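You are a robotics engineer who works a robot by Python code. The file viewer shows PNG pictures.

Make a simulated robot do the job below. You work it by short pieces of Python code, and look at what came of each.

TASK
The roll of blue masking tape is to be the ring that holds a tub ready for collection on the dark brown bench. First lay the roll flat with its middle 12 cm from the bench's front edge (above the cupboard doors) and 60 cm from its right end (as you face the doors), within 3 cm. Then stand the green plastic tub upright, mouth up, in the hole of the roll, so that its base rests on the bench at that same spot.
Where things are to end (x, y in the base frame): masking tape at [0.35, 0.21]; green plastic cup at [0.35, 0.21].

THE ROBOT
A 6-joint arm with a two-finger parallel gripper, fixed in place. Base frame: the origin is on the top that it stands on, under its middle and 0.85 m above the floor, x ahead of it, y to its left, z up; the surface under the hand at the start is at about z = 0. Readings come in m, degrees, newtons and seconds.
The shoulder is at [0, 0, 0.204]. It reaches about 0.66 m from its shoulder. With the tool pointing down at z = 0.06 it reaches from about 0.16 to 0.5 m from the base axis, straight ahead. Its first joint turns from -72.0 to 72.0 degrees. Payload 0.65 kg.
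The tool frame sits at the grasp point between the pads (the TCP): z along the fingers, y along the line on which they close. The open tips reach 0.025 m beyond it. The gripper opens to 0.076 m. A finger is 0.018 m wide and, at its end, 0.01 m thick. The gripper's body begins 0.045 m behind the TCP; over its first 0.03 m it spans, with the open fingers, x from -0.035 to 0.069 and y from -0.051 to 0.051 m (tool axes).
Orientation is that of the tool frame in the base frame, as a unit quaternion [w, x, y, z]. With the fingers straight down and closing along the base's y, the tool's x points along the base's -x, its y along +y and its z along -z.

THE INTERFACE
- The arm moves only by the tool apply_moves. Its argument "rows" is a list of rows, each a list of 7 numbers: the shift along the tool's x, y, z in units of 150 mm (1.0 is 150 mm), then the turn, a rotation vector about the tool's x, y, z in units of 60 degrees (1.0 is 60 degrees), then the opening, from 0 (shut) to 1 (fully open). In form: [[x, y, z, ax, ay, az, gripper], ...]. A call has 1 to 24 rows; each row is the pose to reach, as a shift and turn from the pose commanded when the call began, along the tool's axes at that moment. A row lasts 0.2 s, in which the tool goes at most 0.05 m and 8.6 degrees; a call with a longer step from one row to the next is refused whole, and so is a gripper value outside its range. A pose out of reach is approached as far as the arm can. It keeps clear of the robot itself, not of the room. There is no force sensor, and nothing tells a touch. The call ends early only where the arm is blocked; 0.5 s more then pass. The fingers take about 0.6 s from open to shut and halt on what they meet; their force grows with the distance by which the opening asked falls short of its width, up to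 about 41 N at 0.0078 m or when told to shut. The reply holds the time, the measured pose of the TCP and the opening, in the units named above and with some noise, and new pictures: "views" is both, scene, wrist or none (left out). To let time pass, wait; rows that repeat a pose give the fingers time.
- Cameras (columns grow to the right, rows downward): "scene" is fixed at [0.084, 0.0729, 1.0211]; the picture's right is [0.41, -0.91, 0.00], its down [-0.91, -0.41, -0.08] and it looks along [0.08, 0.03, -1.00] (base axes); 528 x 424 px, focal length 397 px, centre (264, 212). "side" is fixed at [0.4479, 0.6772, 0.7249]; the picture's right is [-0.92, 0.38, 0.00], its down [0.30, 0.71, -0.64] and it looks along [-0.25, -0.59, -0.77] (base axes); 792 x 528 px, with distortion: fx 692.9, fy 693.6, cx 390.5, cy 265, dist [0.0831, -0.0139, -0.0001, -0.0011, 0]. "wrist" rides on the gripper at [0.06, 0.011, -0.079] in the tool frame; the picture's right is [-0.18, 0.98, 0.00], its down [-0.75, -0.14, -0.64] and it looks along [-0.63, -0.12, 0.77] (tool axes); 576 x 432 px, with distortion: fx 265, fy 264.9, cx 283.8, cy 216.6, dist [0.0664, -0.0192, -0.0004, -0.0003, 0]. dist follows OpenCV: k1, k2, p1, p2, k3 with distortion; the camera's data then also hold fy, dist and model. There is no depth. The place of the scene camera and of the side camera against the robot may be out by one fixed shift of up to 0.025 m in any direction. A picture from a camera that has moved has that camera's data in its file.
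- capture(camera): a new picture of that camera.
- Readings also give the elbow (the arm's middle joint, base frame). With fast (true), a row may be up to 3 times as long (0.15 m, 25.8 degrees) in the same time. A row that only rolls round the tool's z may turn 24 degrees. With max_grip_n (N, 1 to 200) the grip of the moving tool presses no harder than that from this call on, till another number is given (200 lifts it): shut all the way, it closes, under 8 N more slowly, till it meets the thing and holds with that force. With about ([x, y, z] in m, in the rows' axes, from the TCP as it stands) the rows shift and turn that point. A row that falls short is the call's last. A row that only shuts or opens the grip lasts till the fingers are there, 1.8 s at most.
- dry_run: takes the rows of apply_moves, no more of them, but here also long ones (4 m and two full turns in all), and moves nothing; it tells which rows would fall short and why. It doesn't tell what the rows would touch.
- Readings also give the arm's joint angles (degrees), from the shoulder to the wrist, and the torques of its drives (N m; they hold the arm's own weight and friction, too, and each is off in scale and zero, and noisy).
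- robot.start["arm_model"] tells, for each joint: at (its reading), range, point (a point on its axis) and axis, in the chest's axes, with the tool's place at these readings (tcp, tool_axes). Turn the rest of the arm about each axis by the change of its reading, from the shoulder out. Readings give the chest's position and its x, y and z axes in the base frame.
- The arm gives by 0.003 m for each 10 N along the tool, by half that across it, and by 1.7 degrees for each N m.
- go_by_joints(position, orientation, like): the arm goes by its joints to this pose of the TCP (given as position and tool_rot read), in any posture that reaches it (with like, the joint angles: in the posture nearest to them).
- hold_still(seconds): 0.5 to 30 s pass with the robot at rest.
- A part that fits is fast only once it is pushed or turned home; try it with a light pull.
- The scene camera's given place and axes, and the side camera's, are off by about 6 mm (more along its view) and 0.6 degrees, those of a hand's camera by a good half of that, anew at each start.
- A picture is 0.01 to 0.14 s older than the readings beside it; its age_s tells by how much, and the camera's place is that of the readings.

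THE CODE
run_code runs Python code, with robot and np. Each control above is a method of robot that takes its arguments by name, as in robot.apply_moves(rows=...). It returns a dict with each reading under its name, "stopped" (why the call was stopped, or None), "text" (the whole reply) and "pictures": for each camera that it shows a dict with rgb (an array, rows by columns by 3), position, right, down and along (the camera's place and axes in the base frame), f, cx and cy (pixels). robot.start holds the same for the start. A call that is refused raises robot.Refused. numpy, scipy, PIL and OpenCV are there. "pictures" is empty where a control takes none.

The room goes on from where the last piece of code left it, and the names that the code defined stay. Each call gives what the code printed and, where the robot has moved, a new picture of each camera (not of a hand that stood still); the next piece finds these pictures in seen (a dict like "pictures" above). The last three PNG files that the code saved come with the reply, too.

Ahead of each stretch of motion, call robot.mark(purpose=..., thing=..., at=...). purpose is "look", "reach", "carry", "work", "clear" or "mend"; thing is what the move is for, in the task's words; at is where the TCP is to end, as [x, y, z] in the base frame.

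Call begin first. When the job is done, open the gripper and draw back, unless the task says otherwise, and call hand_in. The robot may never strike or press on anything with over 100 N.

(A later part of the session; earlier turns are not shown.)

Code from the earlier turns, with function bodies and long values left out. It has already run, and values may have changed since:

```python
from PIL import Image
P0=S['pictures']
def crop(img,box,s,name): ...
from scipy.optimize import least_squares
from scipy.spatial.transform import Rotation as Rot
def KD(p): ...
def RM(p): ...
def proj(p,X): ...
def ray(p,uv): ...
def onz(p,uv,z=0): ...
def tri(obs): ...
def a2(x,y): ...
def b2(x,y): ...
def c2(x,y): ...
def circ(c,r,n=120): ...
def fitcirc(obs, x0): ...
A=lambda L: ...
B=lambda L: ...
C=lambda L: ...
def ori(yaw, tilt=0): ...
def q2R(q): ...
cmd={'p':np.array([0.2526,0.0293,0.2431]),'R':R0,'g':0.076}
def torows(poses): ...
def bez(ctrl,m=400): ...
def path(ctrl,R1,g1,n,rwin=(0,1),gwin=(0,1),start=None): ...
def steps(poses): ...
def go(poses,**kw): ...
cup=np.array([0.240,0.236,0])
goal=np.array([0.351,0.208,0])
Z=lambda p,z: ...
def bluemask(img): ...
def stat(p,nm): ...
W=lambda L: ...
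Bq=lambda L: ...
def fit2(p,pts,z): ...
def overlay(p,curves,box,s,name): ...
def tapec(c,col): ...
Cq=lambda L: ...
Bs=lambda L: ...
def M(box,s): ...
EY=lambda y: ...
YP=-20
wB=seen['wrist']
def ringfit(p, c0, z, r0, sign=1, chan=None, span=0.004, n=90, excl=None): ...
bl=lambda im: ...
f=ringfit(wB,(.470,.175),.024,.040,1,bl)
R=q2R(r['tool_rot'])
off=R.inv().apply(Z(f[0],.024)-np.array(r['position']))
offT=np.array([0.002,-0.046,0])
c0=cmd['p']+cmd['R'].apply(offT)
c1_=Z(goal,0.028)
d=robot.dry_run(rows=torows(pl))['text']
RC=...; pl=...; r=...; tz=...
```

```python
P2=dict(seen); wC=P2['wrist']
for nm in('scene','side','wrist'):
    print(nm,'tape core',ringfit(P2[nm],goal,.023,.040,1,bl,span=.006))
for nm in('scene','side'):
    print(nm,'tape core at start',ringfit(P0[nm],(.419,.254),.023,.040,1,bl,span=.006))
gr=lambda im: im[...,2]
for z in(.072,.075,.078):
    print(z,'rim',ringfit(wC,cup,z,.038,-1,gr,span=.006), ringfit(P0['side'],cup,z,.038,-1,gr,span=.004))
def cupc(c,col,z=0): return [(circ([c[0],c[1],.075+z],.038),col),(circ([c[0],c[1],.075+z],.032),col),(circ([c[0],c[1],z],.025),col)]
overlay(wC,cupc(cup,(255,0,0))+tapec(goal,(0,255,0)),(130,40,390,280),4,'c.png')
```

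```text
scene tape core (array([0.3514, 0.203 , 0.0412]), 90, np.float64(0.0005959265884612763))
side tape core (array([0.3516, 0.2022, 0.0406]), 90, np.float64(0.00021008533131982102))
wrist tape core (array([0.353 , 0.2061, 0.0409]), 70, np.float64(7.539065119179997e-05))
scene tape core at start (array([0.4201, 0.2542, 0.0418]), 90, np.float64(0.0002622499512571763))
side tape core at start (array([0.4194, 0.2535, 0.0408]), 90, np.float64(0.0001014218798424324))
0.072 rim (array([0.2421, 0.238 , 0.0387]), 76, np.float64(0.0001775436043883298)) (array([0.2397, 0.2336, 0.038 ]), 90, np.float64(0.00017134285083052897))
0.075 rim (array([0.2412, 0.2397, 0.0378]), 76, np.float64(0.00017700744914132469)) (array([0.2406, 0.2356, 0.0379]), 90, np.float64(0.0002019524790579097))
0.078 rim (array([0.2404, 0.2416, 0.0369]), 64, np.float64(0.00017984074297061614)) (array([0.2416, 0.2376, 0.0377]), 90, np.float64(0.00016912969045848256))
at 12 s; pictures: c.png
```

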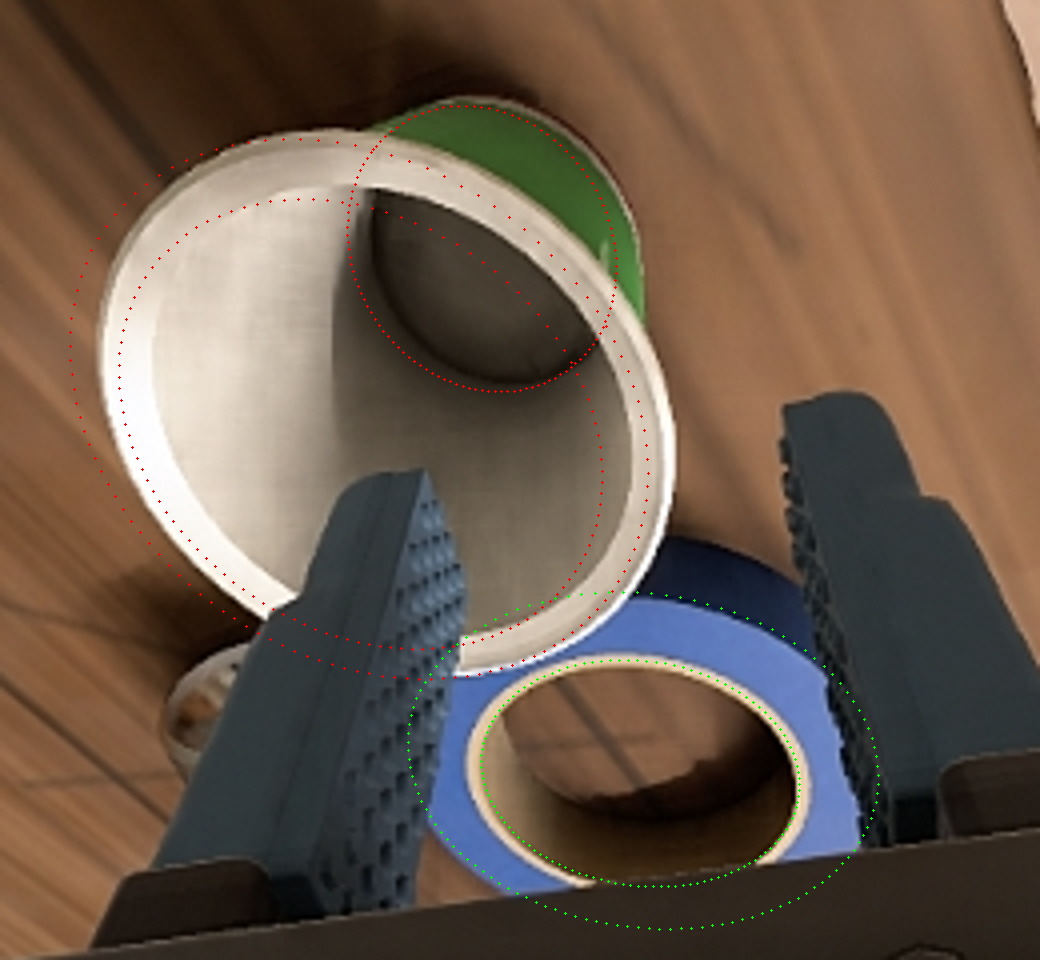

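```python
cup=np.array([0.2412,0.239,0]); gC=Z(cup+0.0342*EY(YP),0.075)
robot.mark(purpose='reach',thing='green plastic tub',at=[float(v) for v in gC])
pl=path([gC-0.03*tz,gC],RC,0.032,4,gwin=(.3,1))
r=go(pl,views='wrist'); wD=r['pictures']['wrist']
f=ringfit(wD,cup,.075,.038,-1,gr,span=.005); print(f)
Image.fromarray(wD['rgb']).save('c.png')
if r['stopped'] is None and np.linalg.norm(f[0][:2]-cup[:2])<0.004 and f[2]<0.0006:
    r=go([(cmd['p'],cmd['R'],0.0)],max_grip_n=14)
```

```text
time: 13.7
position: [0.2519, 0.2703, 0.0751]
tool_rot: [-0.009, 0.174, 0.983, -0.059]
opening: 0.0318
joint angles: [-48.2, 39.5, 0.0, 126.4, -2.7, 96.3, 68.2]
joint torques: [-0.04, -7.22, -0.11, -2.57, 0.04, 0.09, 0.07]
elbow: [0.087, 0.0969, 0.3576]
joints allow a turn about the tool's z of: [100.0, -240.0]
chest position: [0.0011, 0.0004, 0.2038]
chest axes: [[1.0, 0.0, 0.0], [0.0, 1.0, 0.0], [0.0, 0.0, 1.0]]
stopped None err [-0.001  -0.0008  0.0001] [ 0.0939 -0.2073 -0.0659]
(array([0.2405, 0.2393, 0.038 ]), 66, np.float64(0.0002817115785647313))
time: 15.7
position: [0.2529, 0.2702, 0.0755]
tool_rot: [-0.009, 0.174, 0.983, -0.06]
opening: 0.0064
joint angles: [-48.2, 39.4, 0.0, 126.1, -2.7, 96.4, 68.2]
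joint torques: [-0.38, -6.12, -0.2, -2.51, 0.07, -0.1, 0.11]
elbow: [0.087, 0.0969, 0.3576]
joints allow a turn about the tool's z of: [100.0, -240.0]
chest position: [0.0011, 0.0004, 0.2038]
chest axes: [[1.0, 0.0, 0.0], [0.0, 1.0, 0.0], [0.0, 0.0, 1.0]]
stopped None err [ 0.     -0.0009  0.0005] [-0.0188 -0.1874 -0.0646]
at 16 s; pictures: scene, wrist, side, c.png
```

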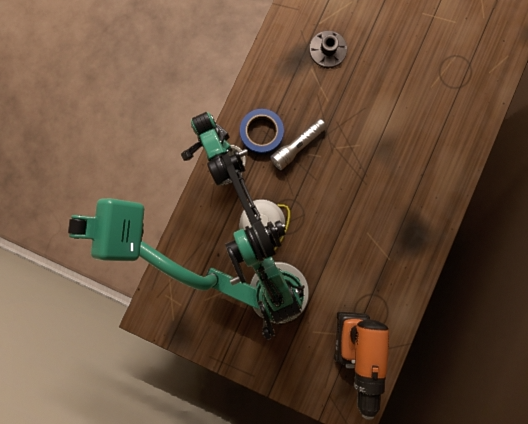

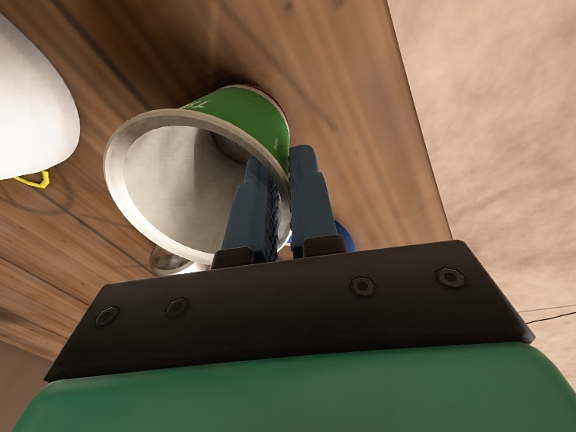

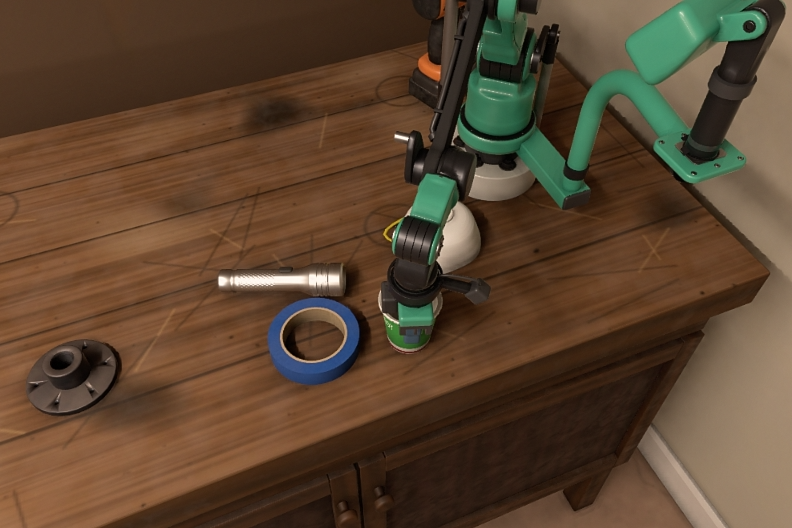

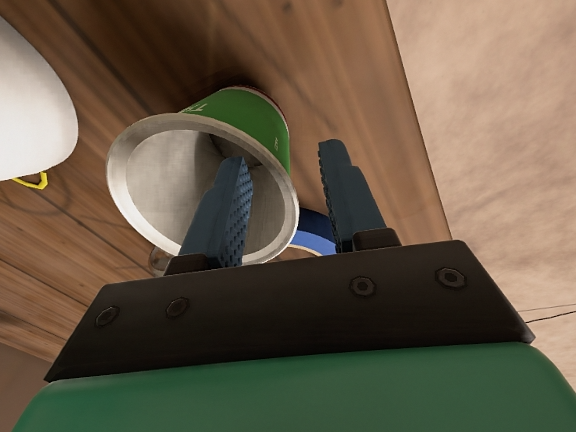

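```python
wE=seen['wrist']; f=ringfit(wE,cup,.075,.038,-1,gr,span=.005); print(f)
cupH=f[0][:2].copy(); pgrip=np.array(r['position'])
ring=np.array([0.3525,0.206])
pC=Z(pgrip[:2]+ring-cupH,0.075); print(pC)
p0=cmd['p']; hov=pC+[0,0,.038]
pl=path([p0+[0,0,.055],p0+[0.01,0,.065],hov+[0,0,.03],hov],RC,0.0,9)
print(steps(pl)); print(np.array([q[0] for q in pl]))
robot.mark(purpose='carry',thing='green plastic tub',at=[float(v) for v in pC])
r=go(pl)
```

```text
(array([0.2405, 0.2399, 0.0376]), 59, np.float64(0.0002368117713998849))
[0.3649 0.2363 0.075 ]
(np.float64(0.02503561043118488), np.float64(0.0))
[[0.253  0.2711 0.0838]
 [0.2546 0.2708 0.0997]
 [0.2632 0.2687 0.1184]
 [0.2829 0.2629 0.1303]
 [0.3065 0.2555 0.1342]
 [0.3294 0.2481 0.1334]
 [0.3489 0.2417 0.1289]
 [0.3618 0.2373 0.1209]
 [0.3649 0.2363 0.113 ]]
time: 17.9
position: [0.3651, 0.2369, 0.1126]
tool_rot: [-0.008, 0.174, 0.983, -0.058]
opening: 0.006
joint angles: [-34.5, 51.8, 0.0, 104.6, -4.1, 95.5, 54.5]
joint torques: [-0.04, -8.8, -0.24, -2.87, -0.06, 0.02, 0.07]
elbow: [0.1318, 0.0889, 0.327]
joints allow a turn about the tool's z of: [110.0, -220.0]
chest position: [0.0011, 0.0004, 0.2038]
chest axes: [[1.0, 0.0, 0.0], [0.0, 1.0, 0.0], [0.0, 0.0, 1.0]]
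stopped None err [ 0.0002  0.0006 -0.0004] [ 0.1866 -0.3398 -0.0602]
at 18 s; pictures: scene, wrist, side
```

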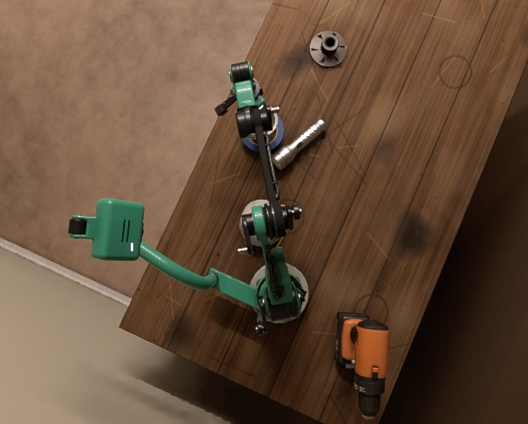

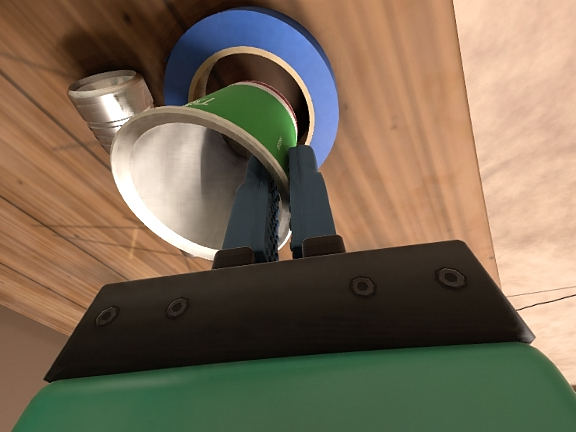

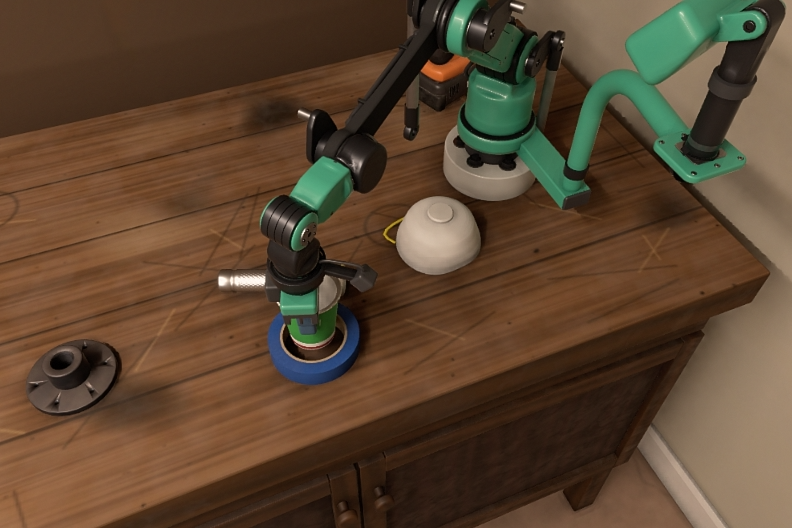

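```python
P3=dict(seen); wF=P3['wrist']; pnow=np.array(r['position'])
from scipy.ndimage import map_coordinates
def edgepts(p,Cc,Rm,r0,zl,chan,sign,span,ang):
    g=chan(p['rgb'].astype(float)); out=[]
    for t in ang:
        rr=np.linspace(r0-span,r0+span,41)
        X=Cc+Rm.apply(np.c_[rr*np.cos(t),rr*np.sin(t),np.full(41,zl)]); uv=proj(p,X)
        v=map_coordinates(g,[uv[:,1],uv[:,0]],order=1); d=sign*np.gradient(np.convolve(np.pad(v,1,'edge'),np.ones(3)/3,'valid'))
        i=d.argmax()
        if 1<i<39: out.append(uv[i])
    return np.array(out)
c_now=np.r_[cupH+pnow[:2]-pgrip[:2],pnow[2]-pgrip[2]]
overlay(wF,cupc(c_now,(255,0,0),c_now[2])+tapec(ring,(0,255,0)),(90,0,360,280),4,'c.png')
overlay(wD,cupc((.2405,.2393),(255,0,0),0),(90,0,360,280),4,'a.png')
overlay(P3['side'],cupc(c_now-[0.0006,.004,0],(255,0,0),c_now[2])+tapec((.3516,.2022),(0,255,0)),(255,260,375,395),8,'b.png')
print(ringfit(wF,ring,.023,.040,1,bl,span=.004))
```

```text
(array([0.3532, 0.2039, 0.0408]), 49, np.float64(5.79015343102271e-05))
at 18 s; pictures: c.png, a.png, b.png
```

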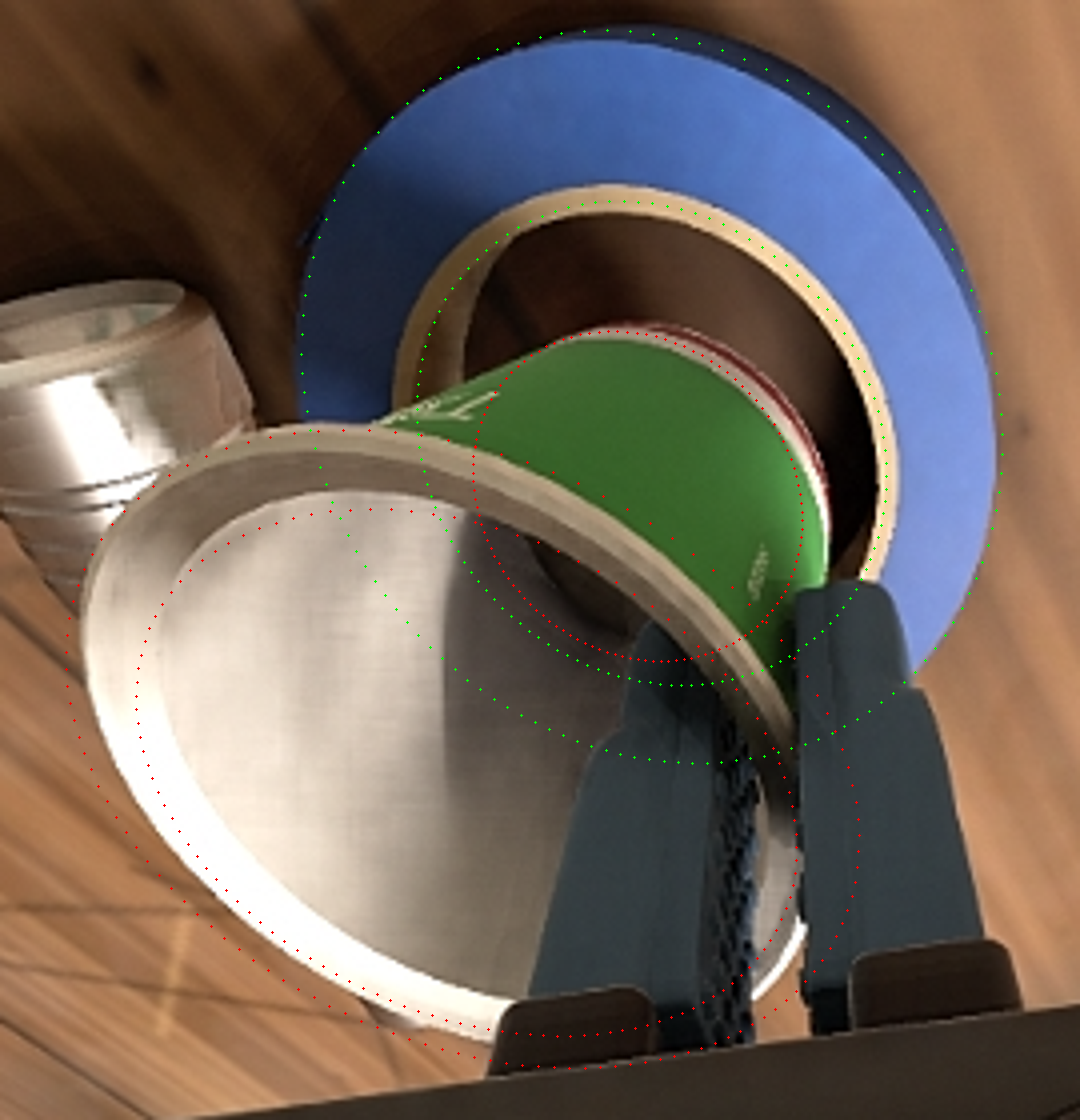

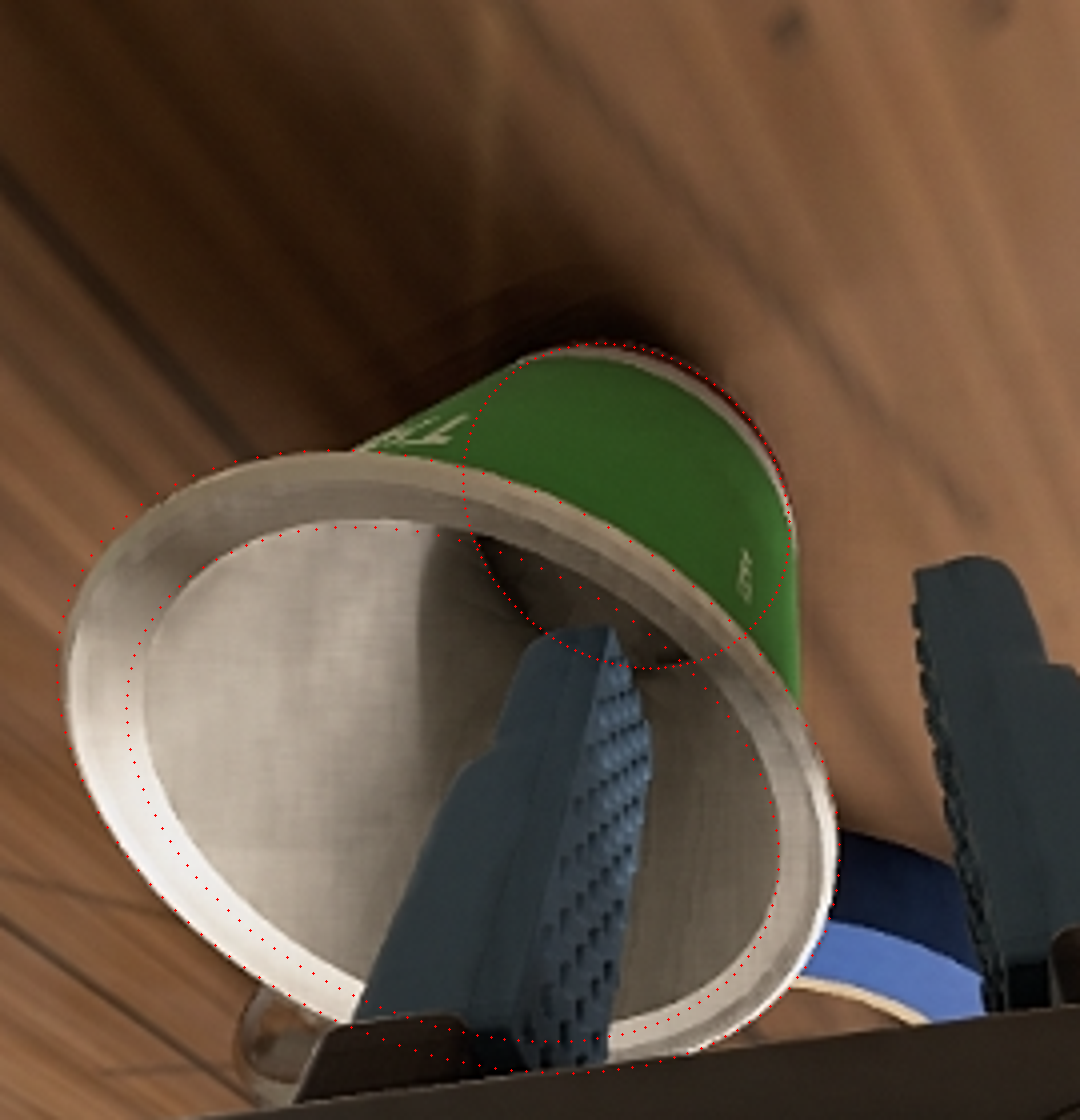

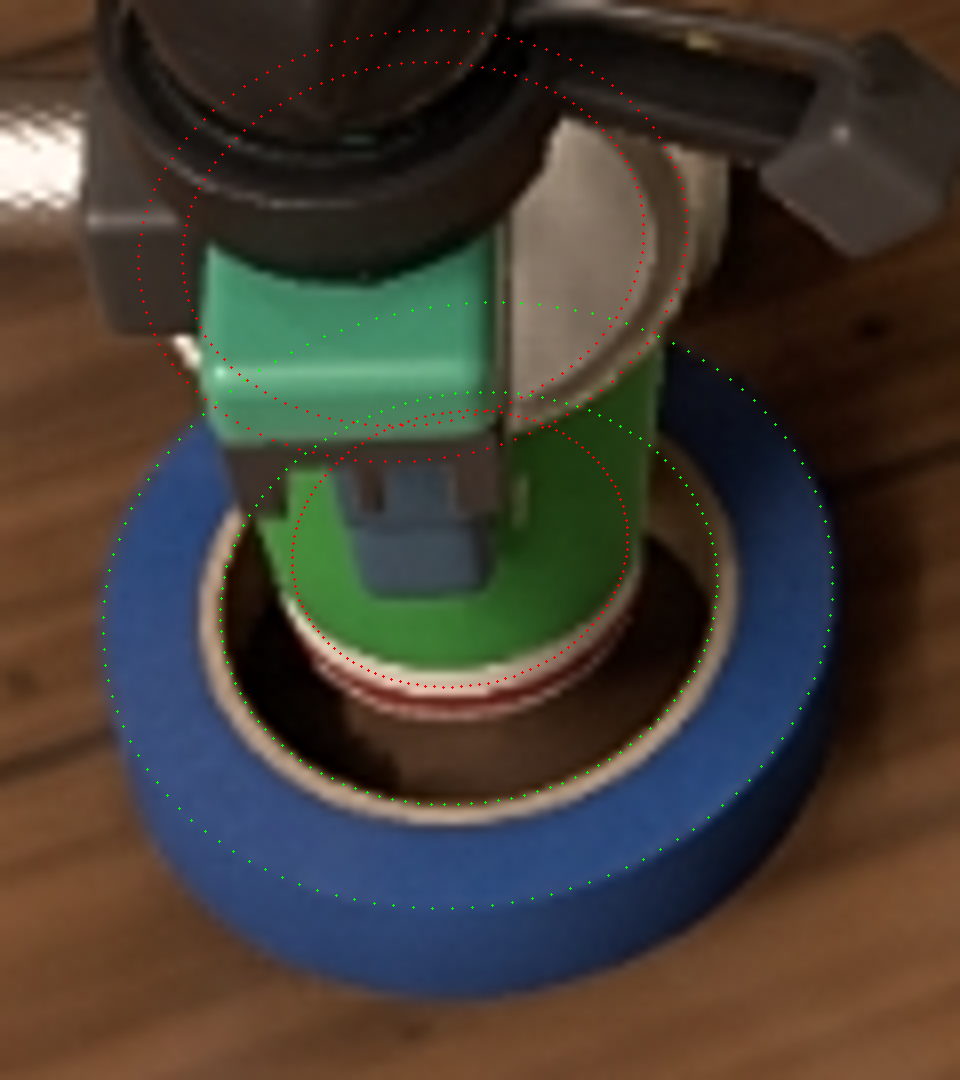

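```python
mc=M((90,0),4); mb=M((255,260),8)
def posefit(sets,c0):
    def res(x):
        Rm=Rot.from_rotvec([x[3],x[4],0]); o=[]
        for p,pts,rad,zl,sh in sets:
            X=x[:3]+sh+Rm.apply(circ([0,0,zl],rad,1500)); uv=proj(p,X)
            for q in pts: 
                d=np.linalg.norm(uv-q,axis=1); i=d.argmin(); t=uv[(i+1)%1500]-uv[i-1]; t/=np.linalg.norm(t); e=q-uv[i]; o.append(e[0]*t[1]-e[1]*t[0])
        return np.array(o)
    rs=least_squares(res,[*c0,0,0],x_scale=[.001]*3+[.02]*2,diff_step=None); return rs.x,np.round(rs.fun,1)
z3=np.zeros(3)
xD,e=posefit([(wD,mc([(64,690),(100,555),(200,480),(340,450),(500,480),(640,555),(750,645),(836,840),(800,975),(700,1050),(260,985),(130,860)]),.0377,.075,z3),(wD,mc([(600,340),(680,362),(745,410),(785,480)]),.025,0,z3)],[.2405,.2393,0]); print(xD[:3],np.degrees(xD[3:]),e)
xF,e=posefit([(wF,mc([(81,630),(115,520),(200,455),(330,423),(500,455),(620,525),(720,615),(803,930),(760,995),(480,1040),(350,992),(220,900),(120,765)]),.0377,.075,z3),(wF,mc([(640,321),(720,340),(785,395),(825,470)]),.025,0,z3)],c_now); print(xF[:3],np.degrees(xF[3:]),e)
print(c_now, 'tool x',RC.apply([1,0,0]))
dR=Rot.from_rotvec([*xF[3:],0])*Rot.from_rotvec([*xD[3:],0]).inv(); print(np.degrees(dR.as_rotvec()))
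```

```text
[0.2407 0.2398 0.0005] [ 0.1217 -0.1066] [ 0.8  0.7  0.5 -1.1 -0.6  0.9 -0.2  0.7  0.2  0.1 -1.5 -0.3 -0.9  0.1
 -0.2 -0.2]
[0.3542 0.2102 0.0348] [ 4.4119 -1.9419] [-0.   1.   1.8 -0.5 -1.6 -0.2  0.5  2.1  0.6 -0.8 -1.3 -1.2  0.1 -0.6
 -0.9 -0.5 -0.9]
[0.3527 0.2066 0.0371] tool x [-0.9397  0.342   0.    ]
[ 4.2902 -1.8352  0.002 ]
at 18 s; pictures: none, as the robot has not moved
```

```python
Rm=q2R(r['tool_rot']); offB=Rm.inv().apply(xF[:3]-pnow)
RN=dR.inv()*Rm
ring=np.array([0.3527,0.2045])
bf=np.r_[ring,0.0]; b0=cmd['p']+cmd['R'].apply(offB)
pl=path([Z(bf,0.026),bf],RN,0.0,6,rwin=(0,.5),start=(b0,cmd['R'],0.0))
pl=[(p-R.apply(offB),R,g) for p,R,g in pl]
print(steps(pl)); print(np.array([q[0] for q in pl]))
robot.mark(purpose='carry',thing='green plastic tub',at=[float(v) for v in pl[-1][0]])
r=go(pl,views='both')
wG=r['pictures']['wrist']
overlay(wG,cupc(ring,(255,0,0),0)+tapec(ring,(0,255,0)),(90,0,360,280),4,'c.png')
s=robot.capture(camera='side')['pictures']['side']
overlay(s,cupc((.3516,.2022),(255,0,0),0)+tapec((.3516,.2022),(0,255,0)),(255,260,375,395),8,'b.png')
```

```text
(np.float64(0.009172766373733349), np.float64(1.9413499035900141))
[[0.3651 0.236  0.1093]
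 [0.3655 0.2364 0.1022]
 [0.3662 0.2377 0.0931]
 [0.3661 0.2372 0.0852]
 [0.366  0.237  0.0787]
 [0.366  0.237  0.0752]]
time: 19.5
position: [0.3672, 0.2381, 0.0747]
tool_rot: [-0.018, 0.173, 0.98, -0.099]
opening: 0.006
joint angles: [-35.4, 60.6, 0.0, 108.9, -6.7, 99.4, 55.0]
joint torques: [0.37, -7.8, -0.31, -2.56, -0.09, 0.15, 0.03]
elbow: [0.1427, 0.0989, 0.3004]
joints allow a turn about the tool's z of: [110.0, -220.0]
chest position: [0.0011, 0.0004, 0.2038]
chest axes: [[1.0, 0.0, 0.0], [0.0, 1.0, 0.0], [0.0, 0.0, 1.0]]
stopped None err [ 0.0012  0.0011 -0.0005] [-0.1477  0.1192  0.0239]
at 20 s; pictures: scene, wrist, side, c.png, b.png
```

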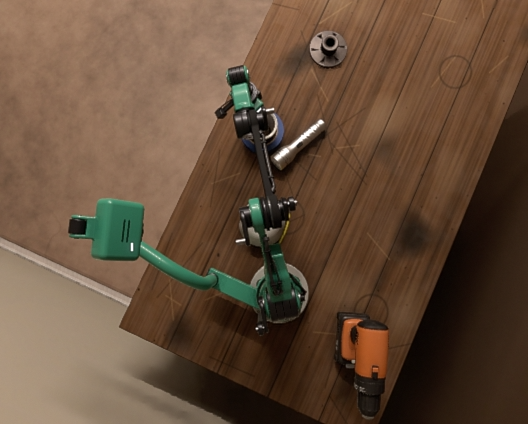

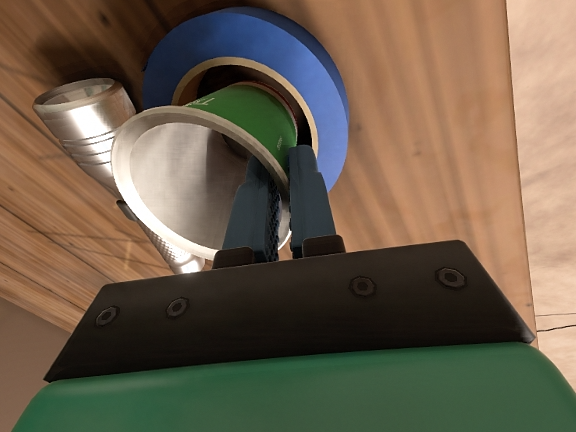

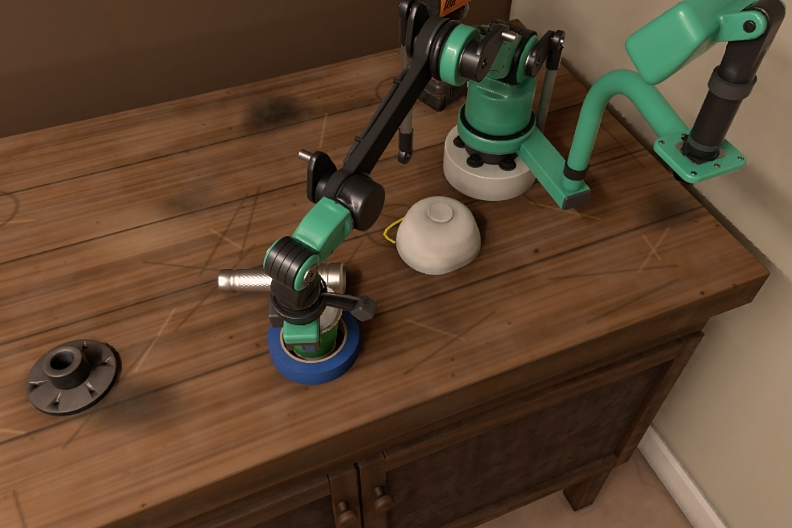

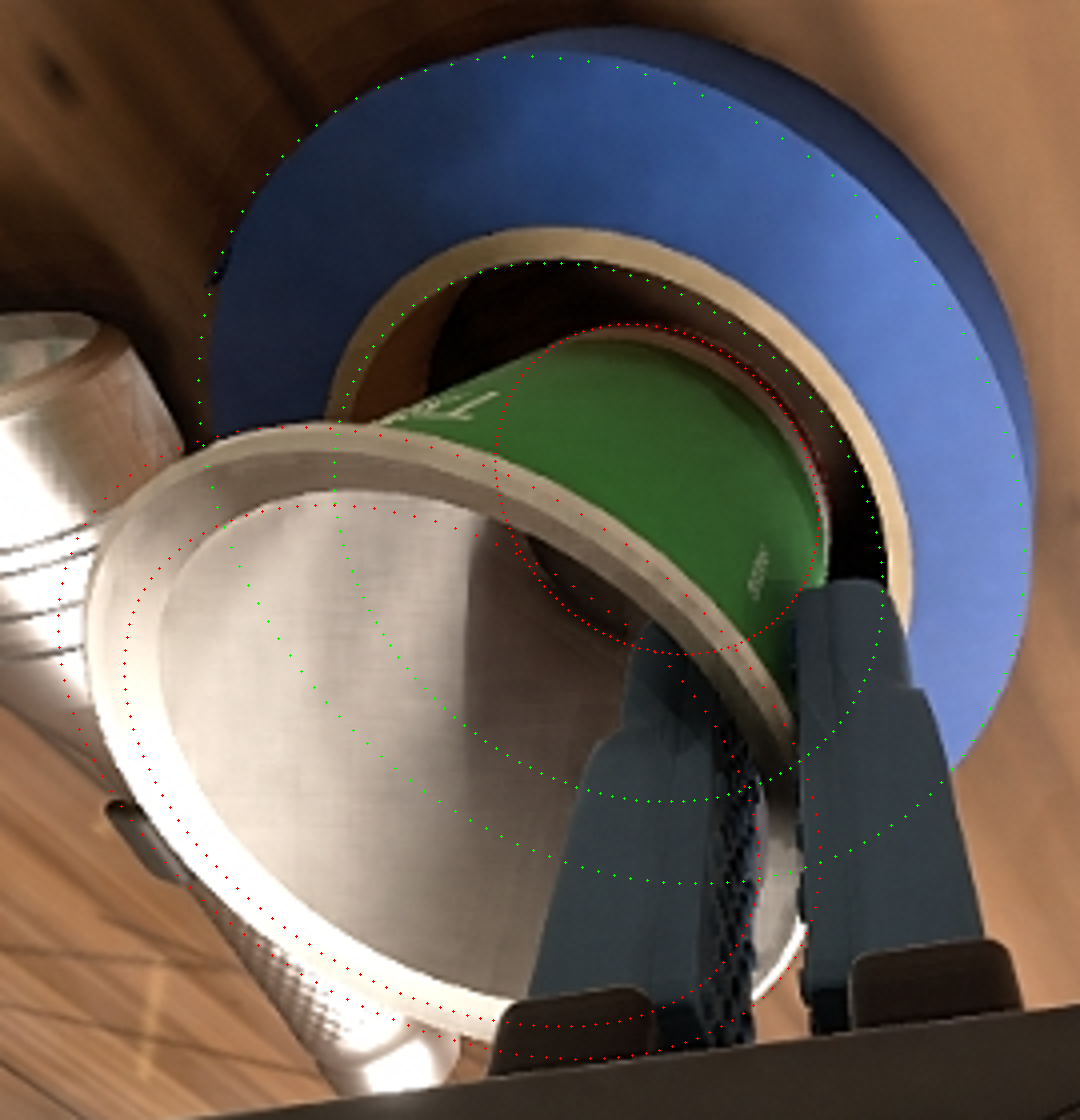

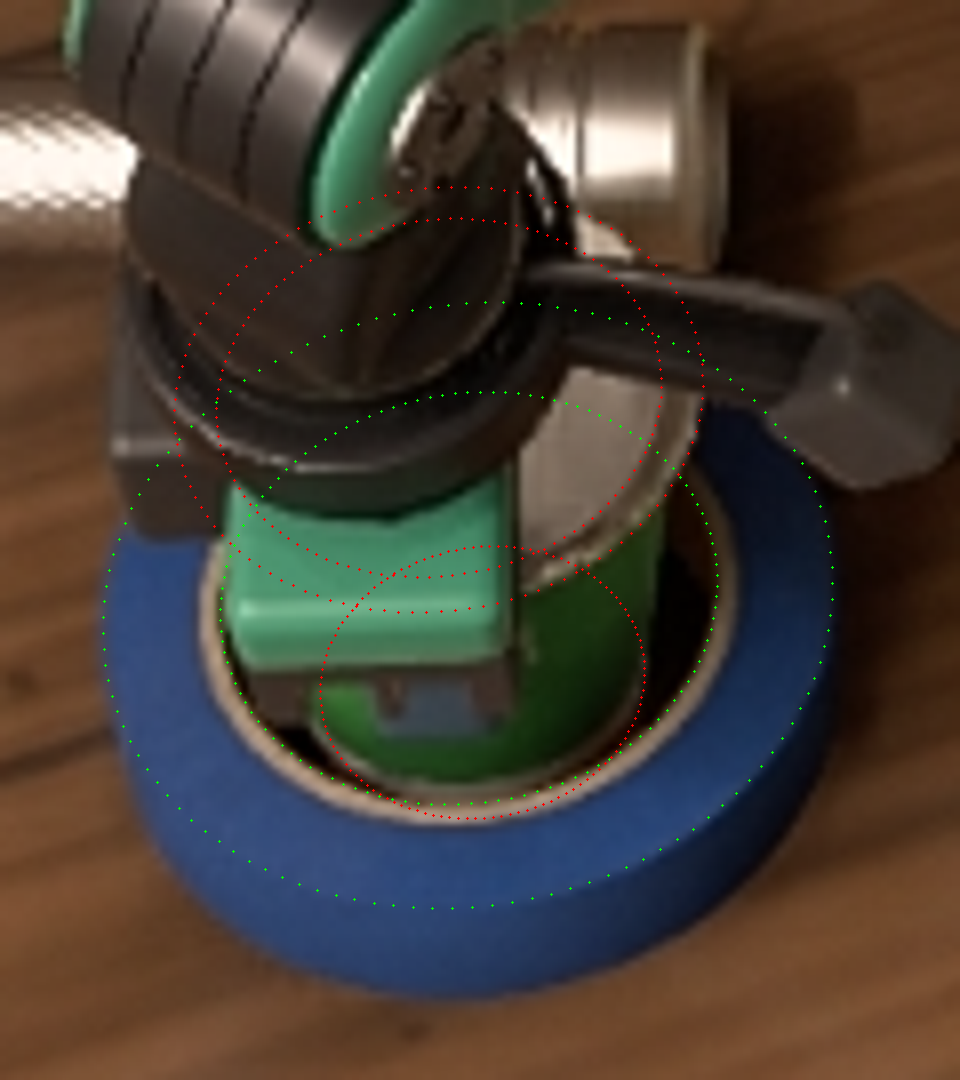

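```python
p0=cmd['p']; tzn=cmd['R'].apply([0,0,1]); end=p0-0.05*tzn+[-0.03,0.02,0.07]
robot.mark(purpose='clear',thing='green plastic tub',at=[float(v) for v in end])
r=go([(cmd['p'],cmd['R'],0.032)])
if r['opening']>0.027:
    pl=path([p0-0.07*tzn,end],ori(YP),0.076,6,rwin=(.4,1),gwin=(.45,1))
    print(steps(pl)); print(np.array([q[0] for q in pl]))
    r=go(pl)
```

```text
time: 20.3
position: [0.3672, 0.238, 0.0746]
tool_rot: [-0.018, 0.173, 0.98, -0.1]
opening: 0.0325
joint angles: [-35.4, 60.6, 0.0, 108.8, -6.7, 99.5, 54.9]
joint torques: [-0.18, -8.97, -0.18, -2.84, -0.03, 0.11, 0.08]
elbow: [0.1427, 0.0989, 0.3004]
joints allow a turn about the tool's z of: [110.0, -220.0]
chest position: [0.0011, 0.0004, 0.2038]
chest axes: [[1.0, 0.0, 0.0], [0.0, 1.0, 0.0], [0.0, 0.0, 1.0]]
stopped None err [ 0.0012  0.001  -0.0006] [-0.2599  0.139   0.0259]
(np.float64(0.028307423261845124), np.float64(4.210312245527885))
[[0.3666 0.2393 0.0873]
 [0.366  0.244  0.1099]
 [0.3622 0.2502 0.1372]
 [0.3545 0.2571 0.1636]
 [0.3454 0.263  0.1839]
 [0.3394 0.2662 0.1942]]
time: 22.0
position: [0.3411, 0.2656, 0.1935]
tool_rot: [0.002, 0.174, 0.985, 0.002]
opening: 0.0762
joint angles: [-38.1, 40.5, 0.0, 89.1, 0.0, 89.7, 58.2]
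joint torques: [0.31, -7.8, -0.23, -2.92, 0.16, -0.06, 0.04]
elbow: [0.1009, 0.0801, 0.3536]
joints allow a turn about the tool's z of: [110.0, -230.0]
chest position: [0.0011, 0.0004, 0.2038]
chest axes: [[1.0, 0.0, 0.0], [0.0, 1.0, 0.0], [0.0, 0.0, 1.0]]
stopped None err [ 0.0017 -0.0006 -0.0007] [ 0.1859 -0.2654 -0.0359]
at 22 s; pictures: scene, wrist, side
```

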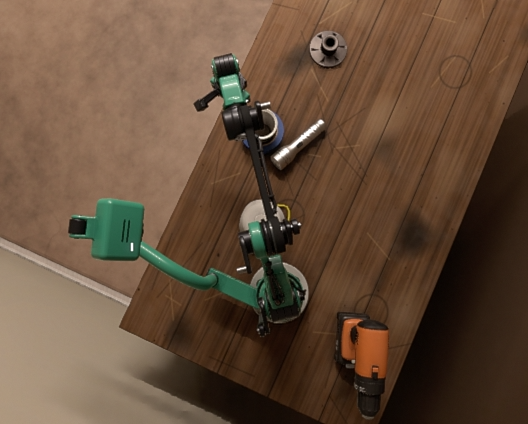

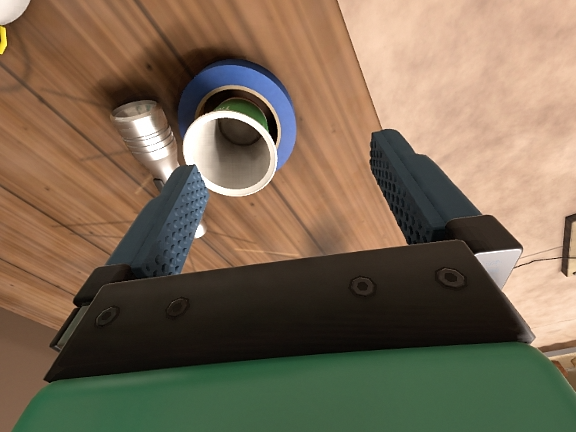

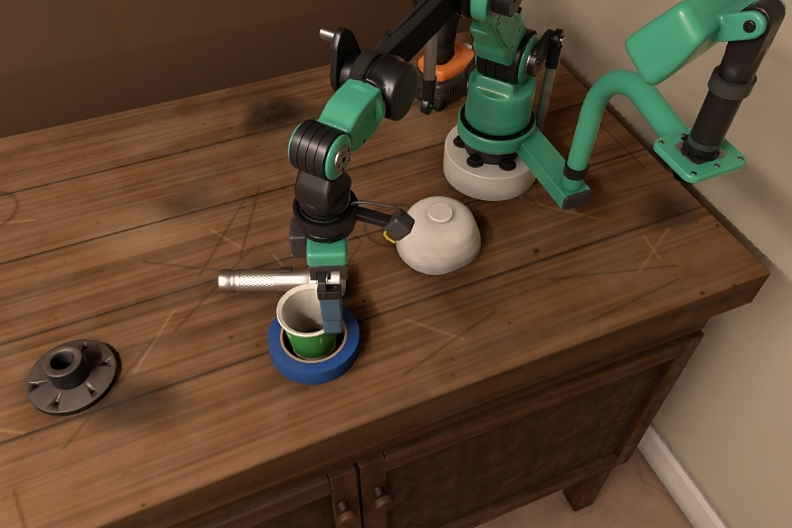

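```python
P4=dict(seen)
for nm in('side','wrist'):
    print(nm,'tape',ringfit(P4[nm],ring,.023,.040,1,bl,span=.005),'rim',ringfit(P4[nm],ring,.075,.038,-1,gr,span=.005))
overlay(P4['wrist'],cupc(ring,(255,0,0),0)+tapec(ring,(0,255,0)),(150,40,330,220),6,'c.png')
overlay(P4['side'],cupc((.3516,.2022),(255,0,0),0)+tapec((.3516,.2022),(0,255,0)),(255,260,375,395),8,'b.png')
Image.fromarray(np.hstack([P0['scene']['rgb'],P4['scene']['rgb']])).save('a.png')
```

```text
side tape (array([0.3516, 0.2017, 0.0408]), 57, np.float64(0.00011885414378143278)) rim (array([0.3525, 0.2022, 0.0379]), 49, np.float64(0.00017147229238949346))
wrist tape (array([0.3548, 0.2063, 0.0411]), 46, np.float64(6.307507703769491e-05)) rim (array([0.3555, 0.2063, 0.038 ]), 80, np.float64(0.00010920184685364598))
at 22 s; pictures: c.png, b.png, a.png
```

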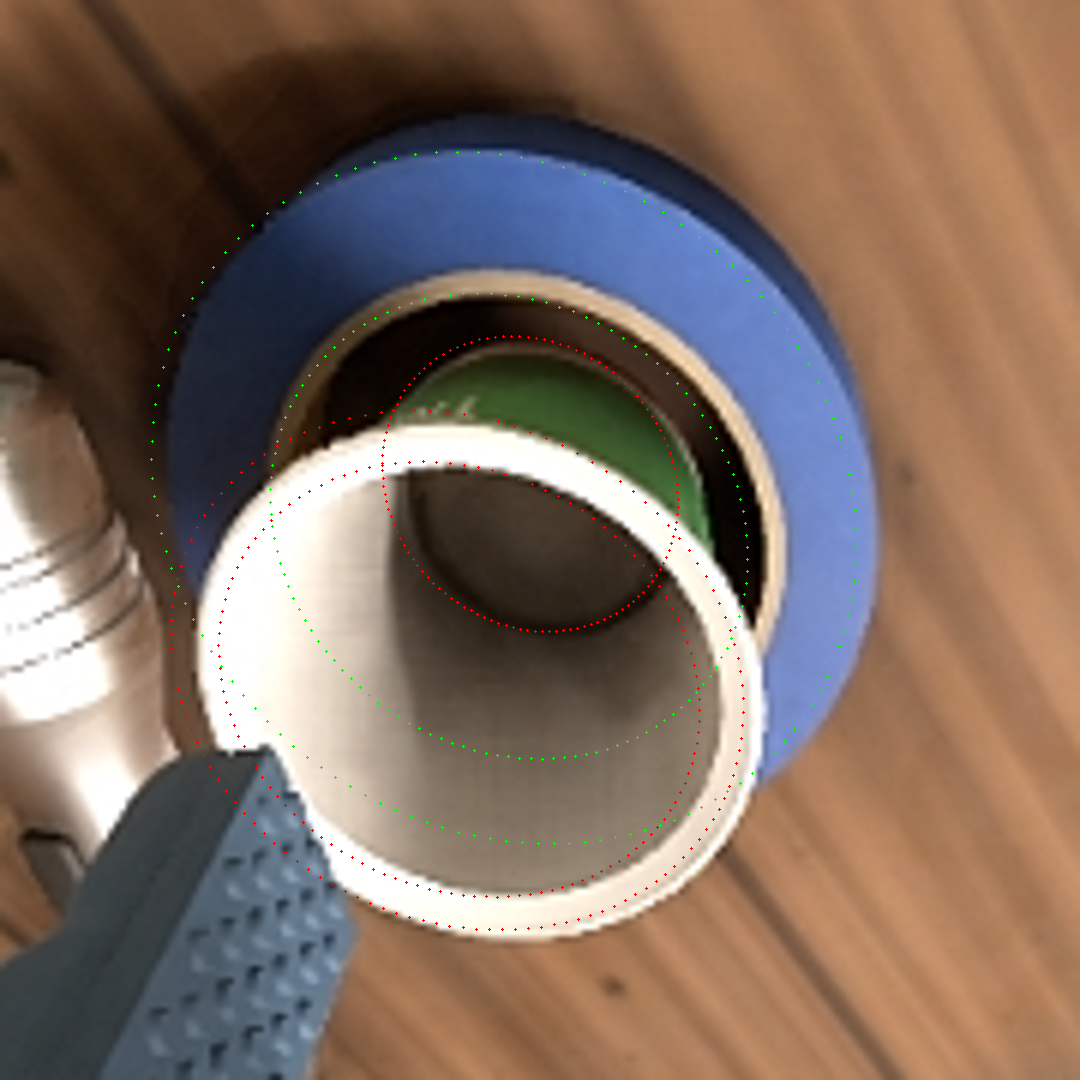

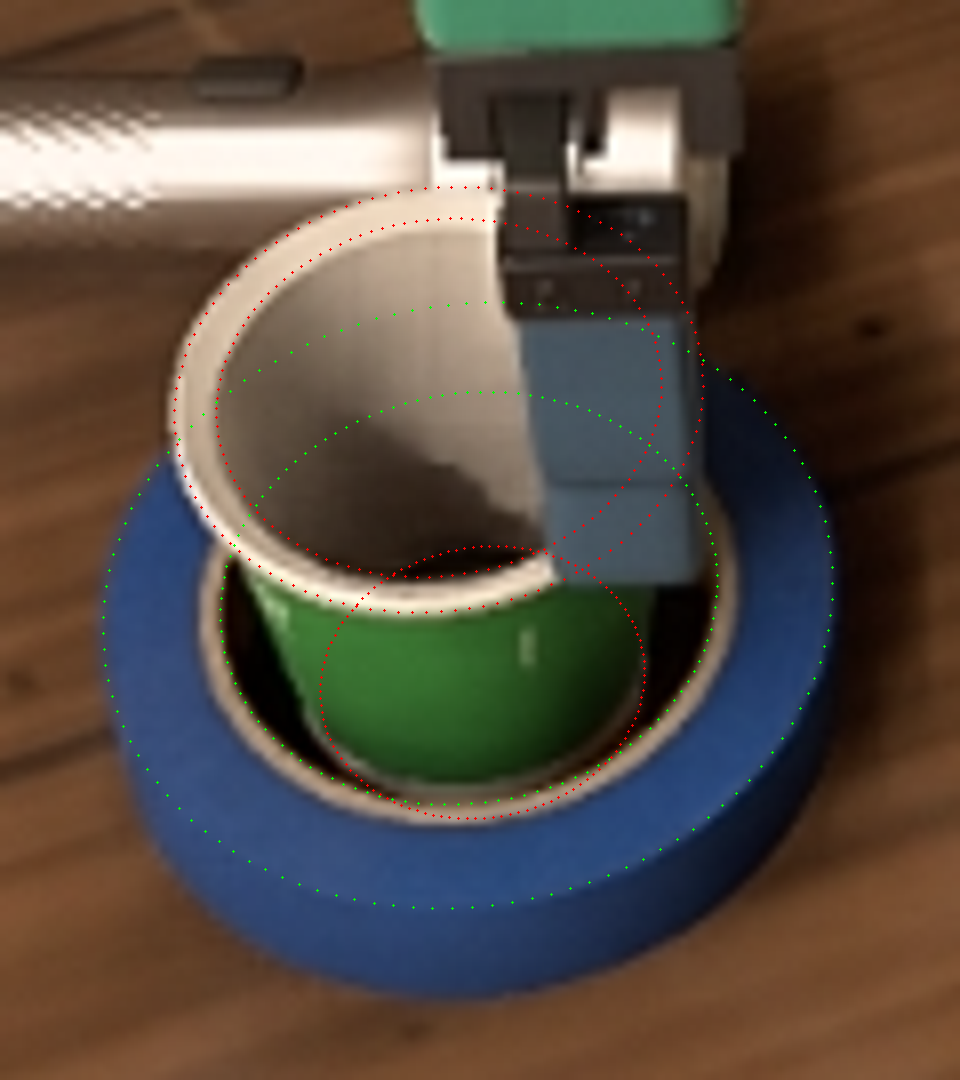

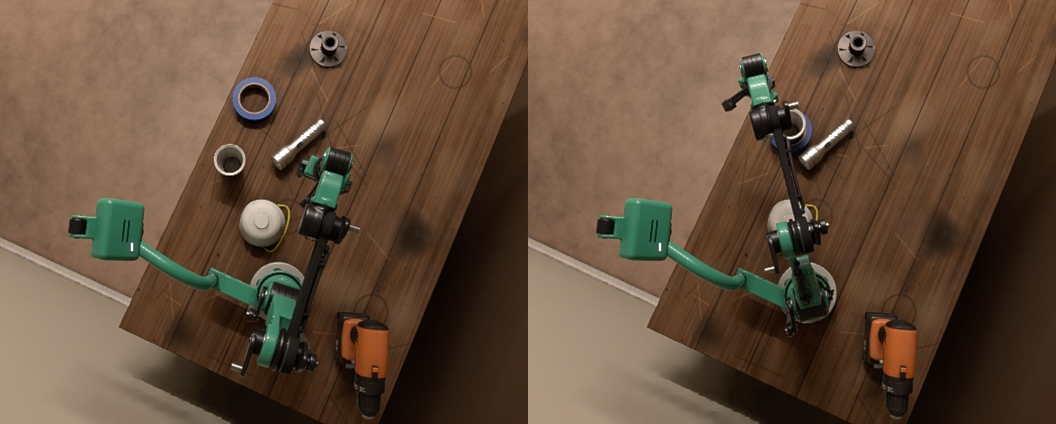

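Request:
hand_in()

```text
Handed in.
```

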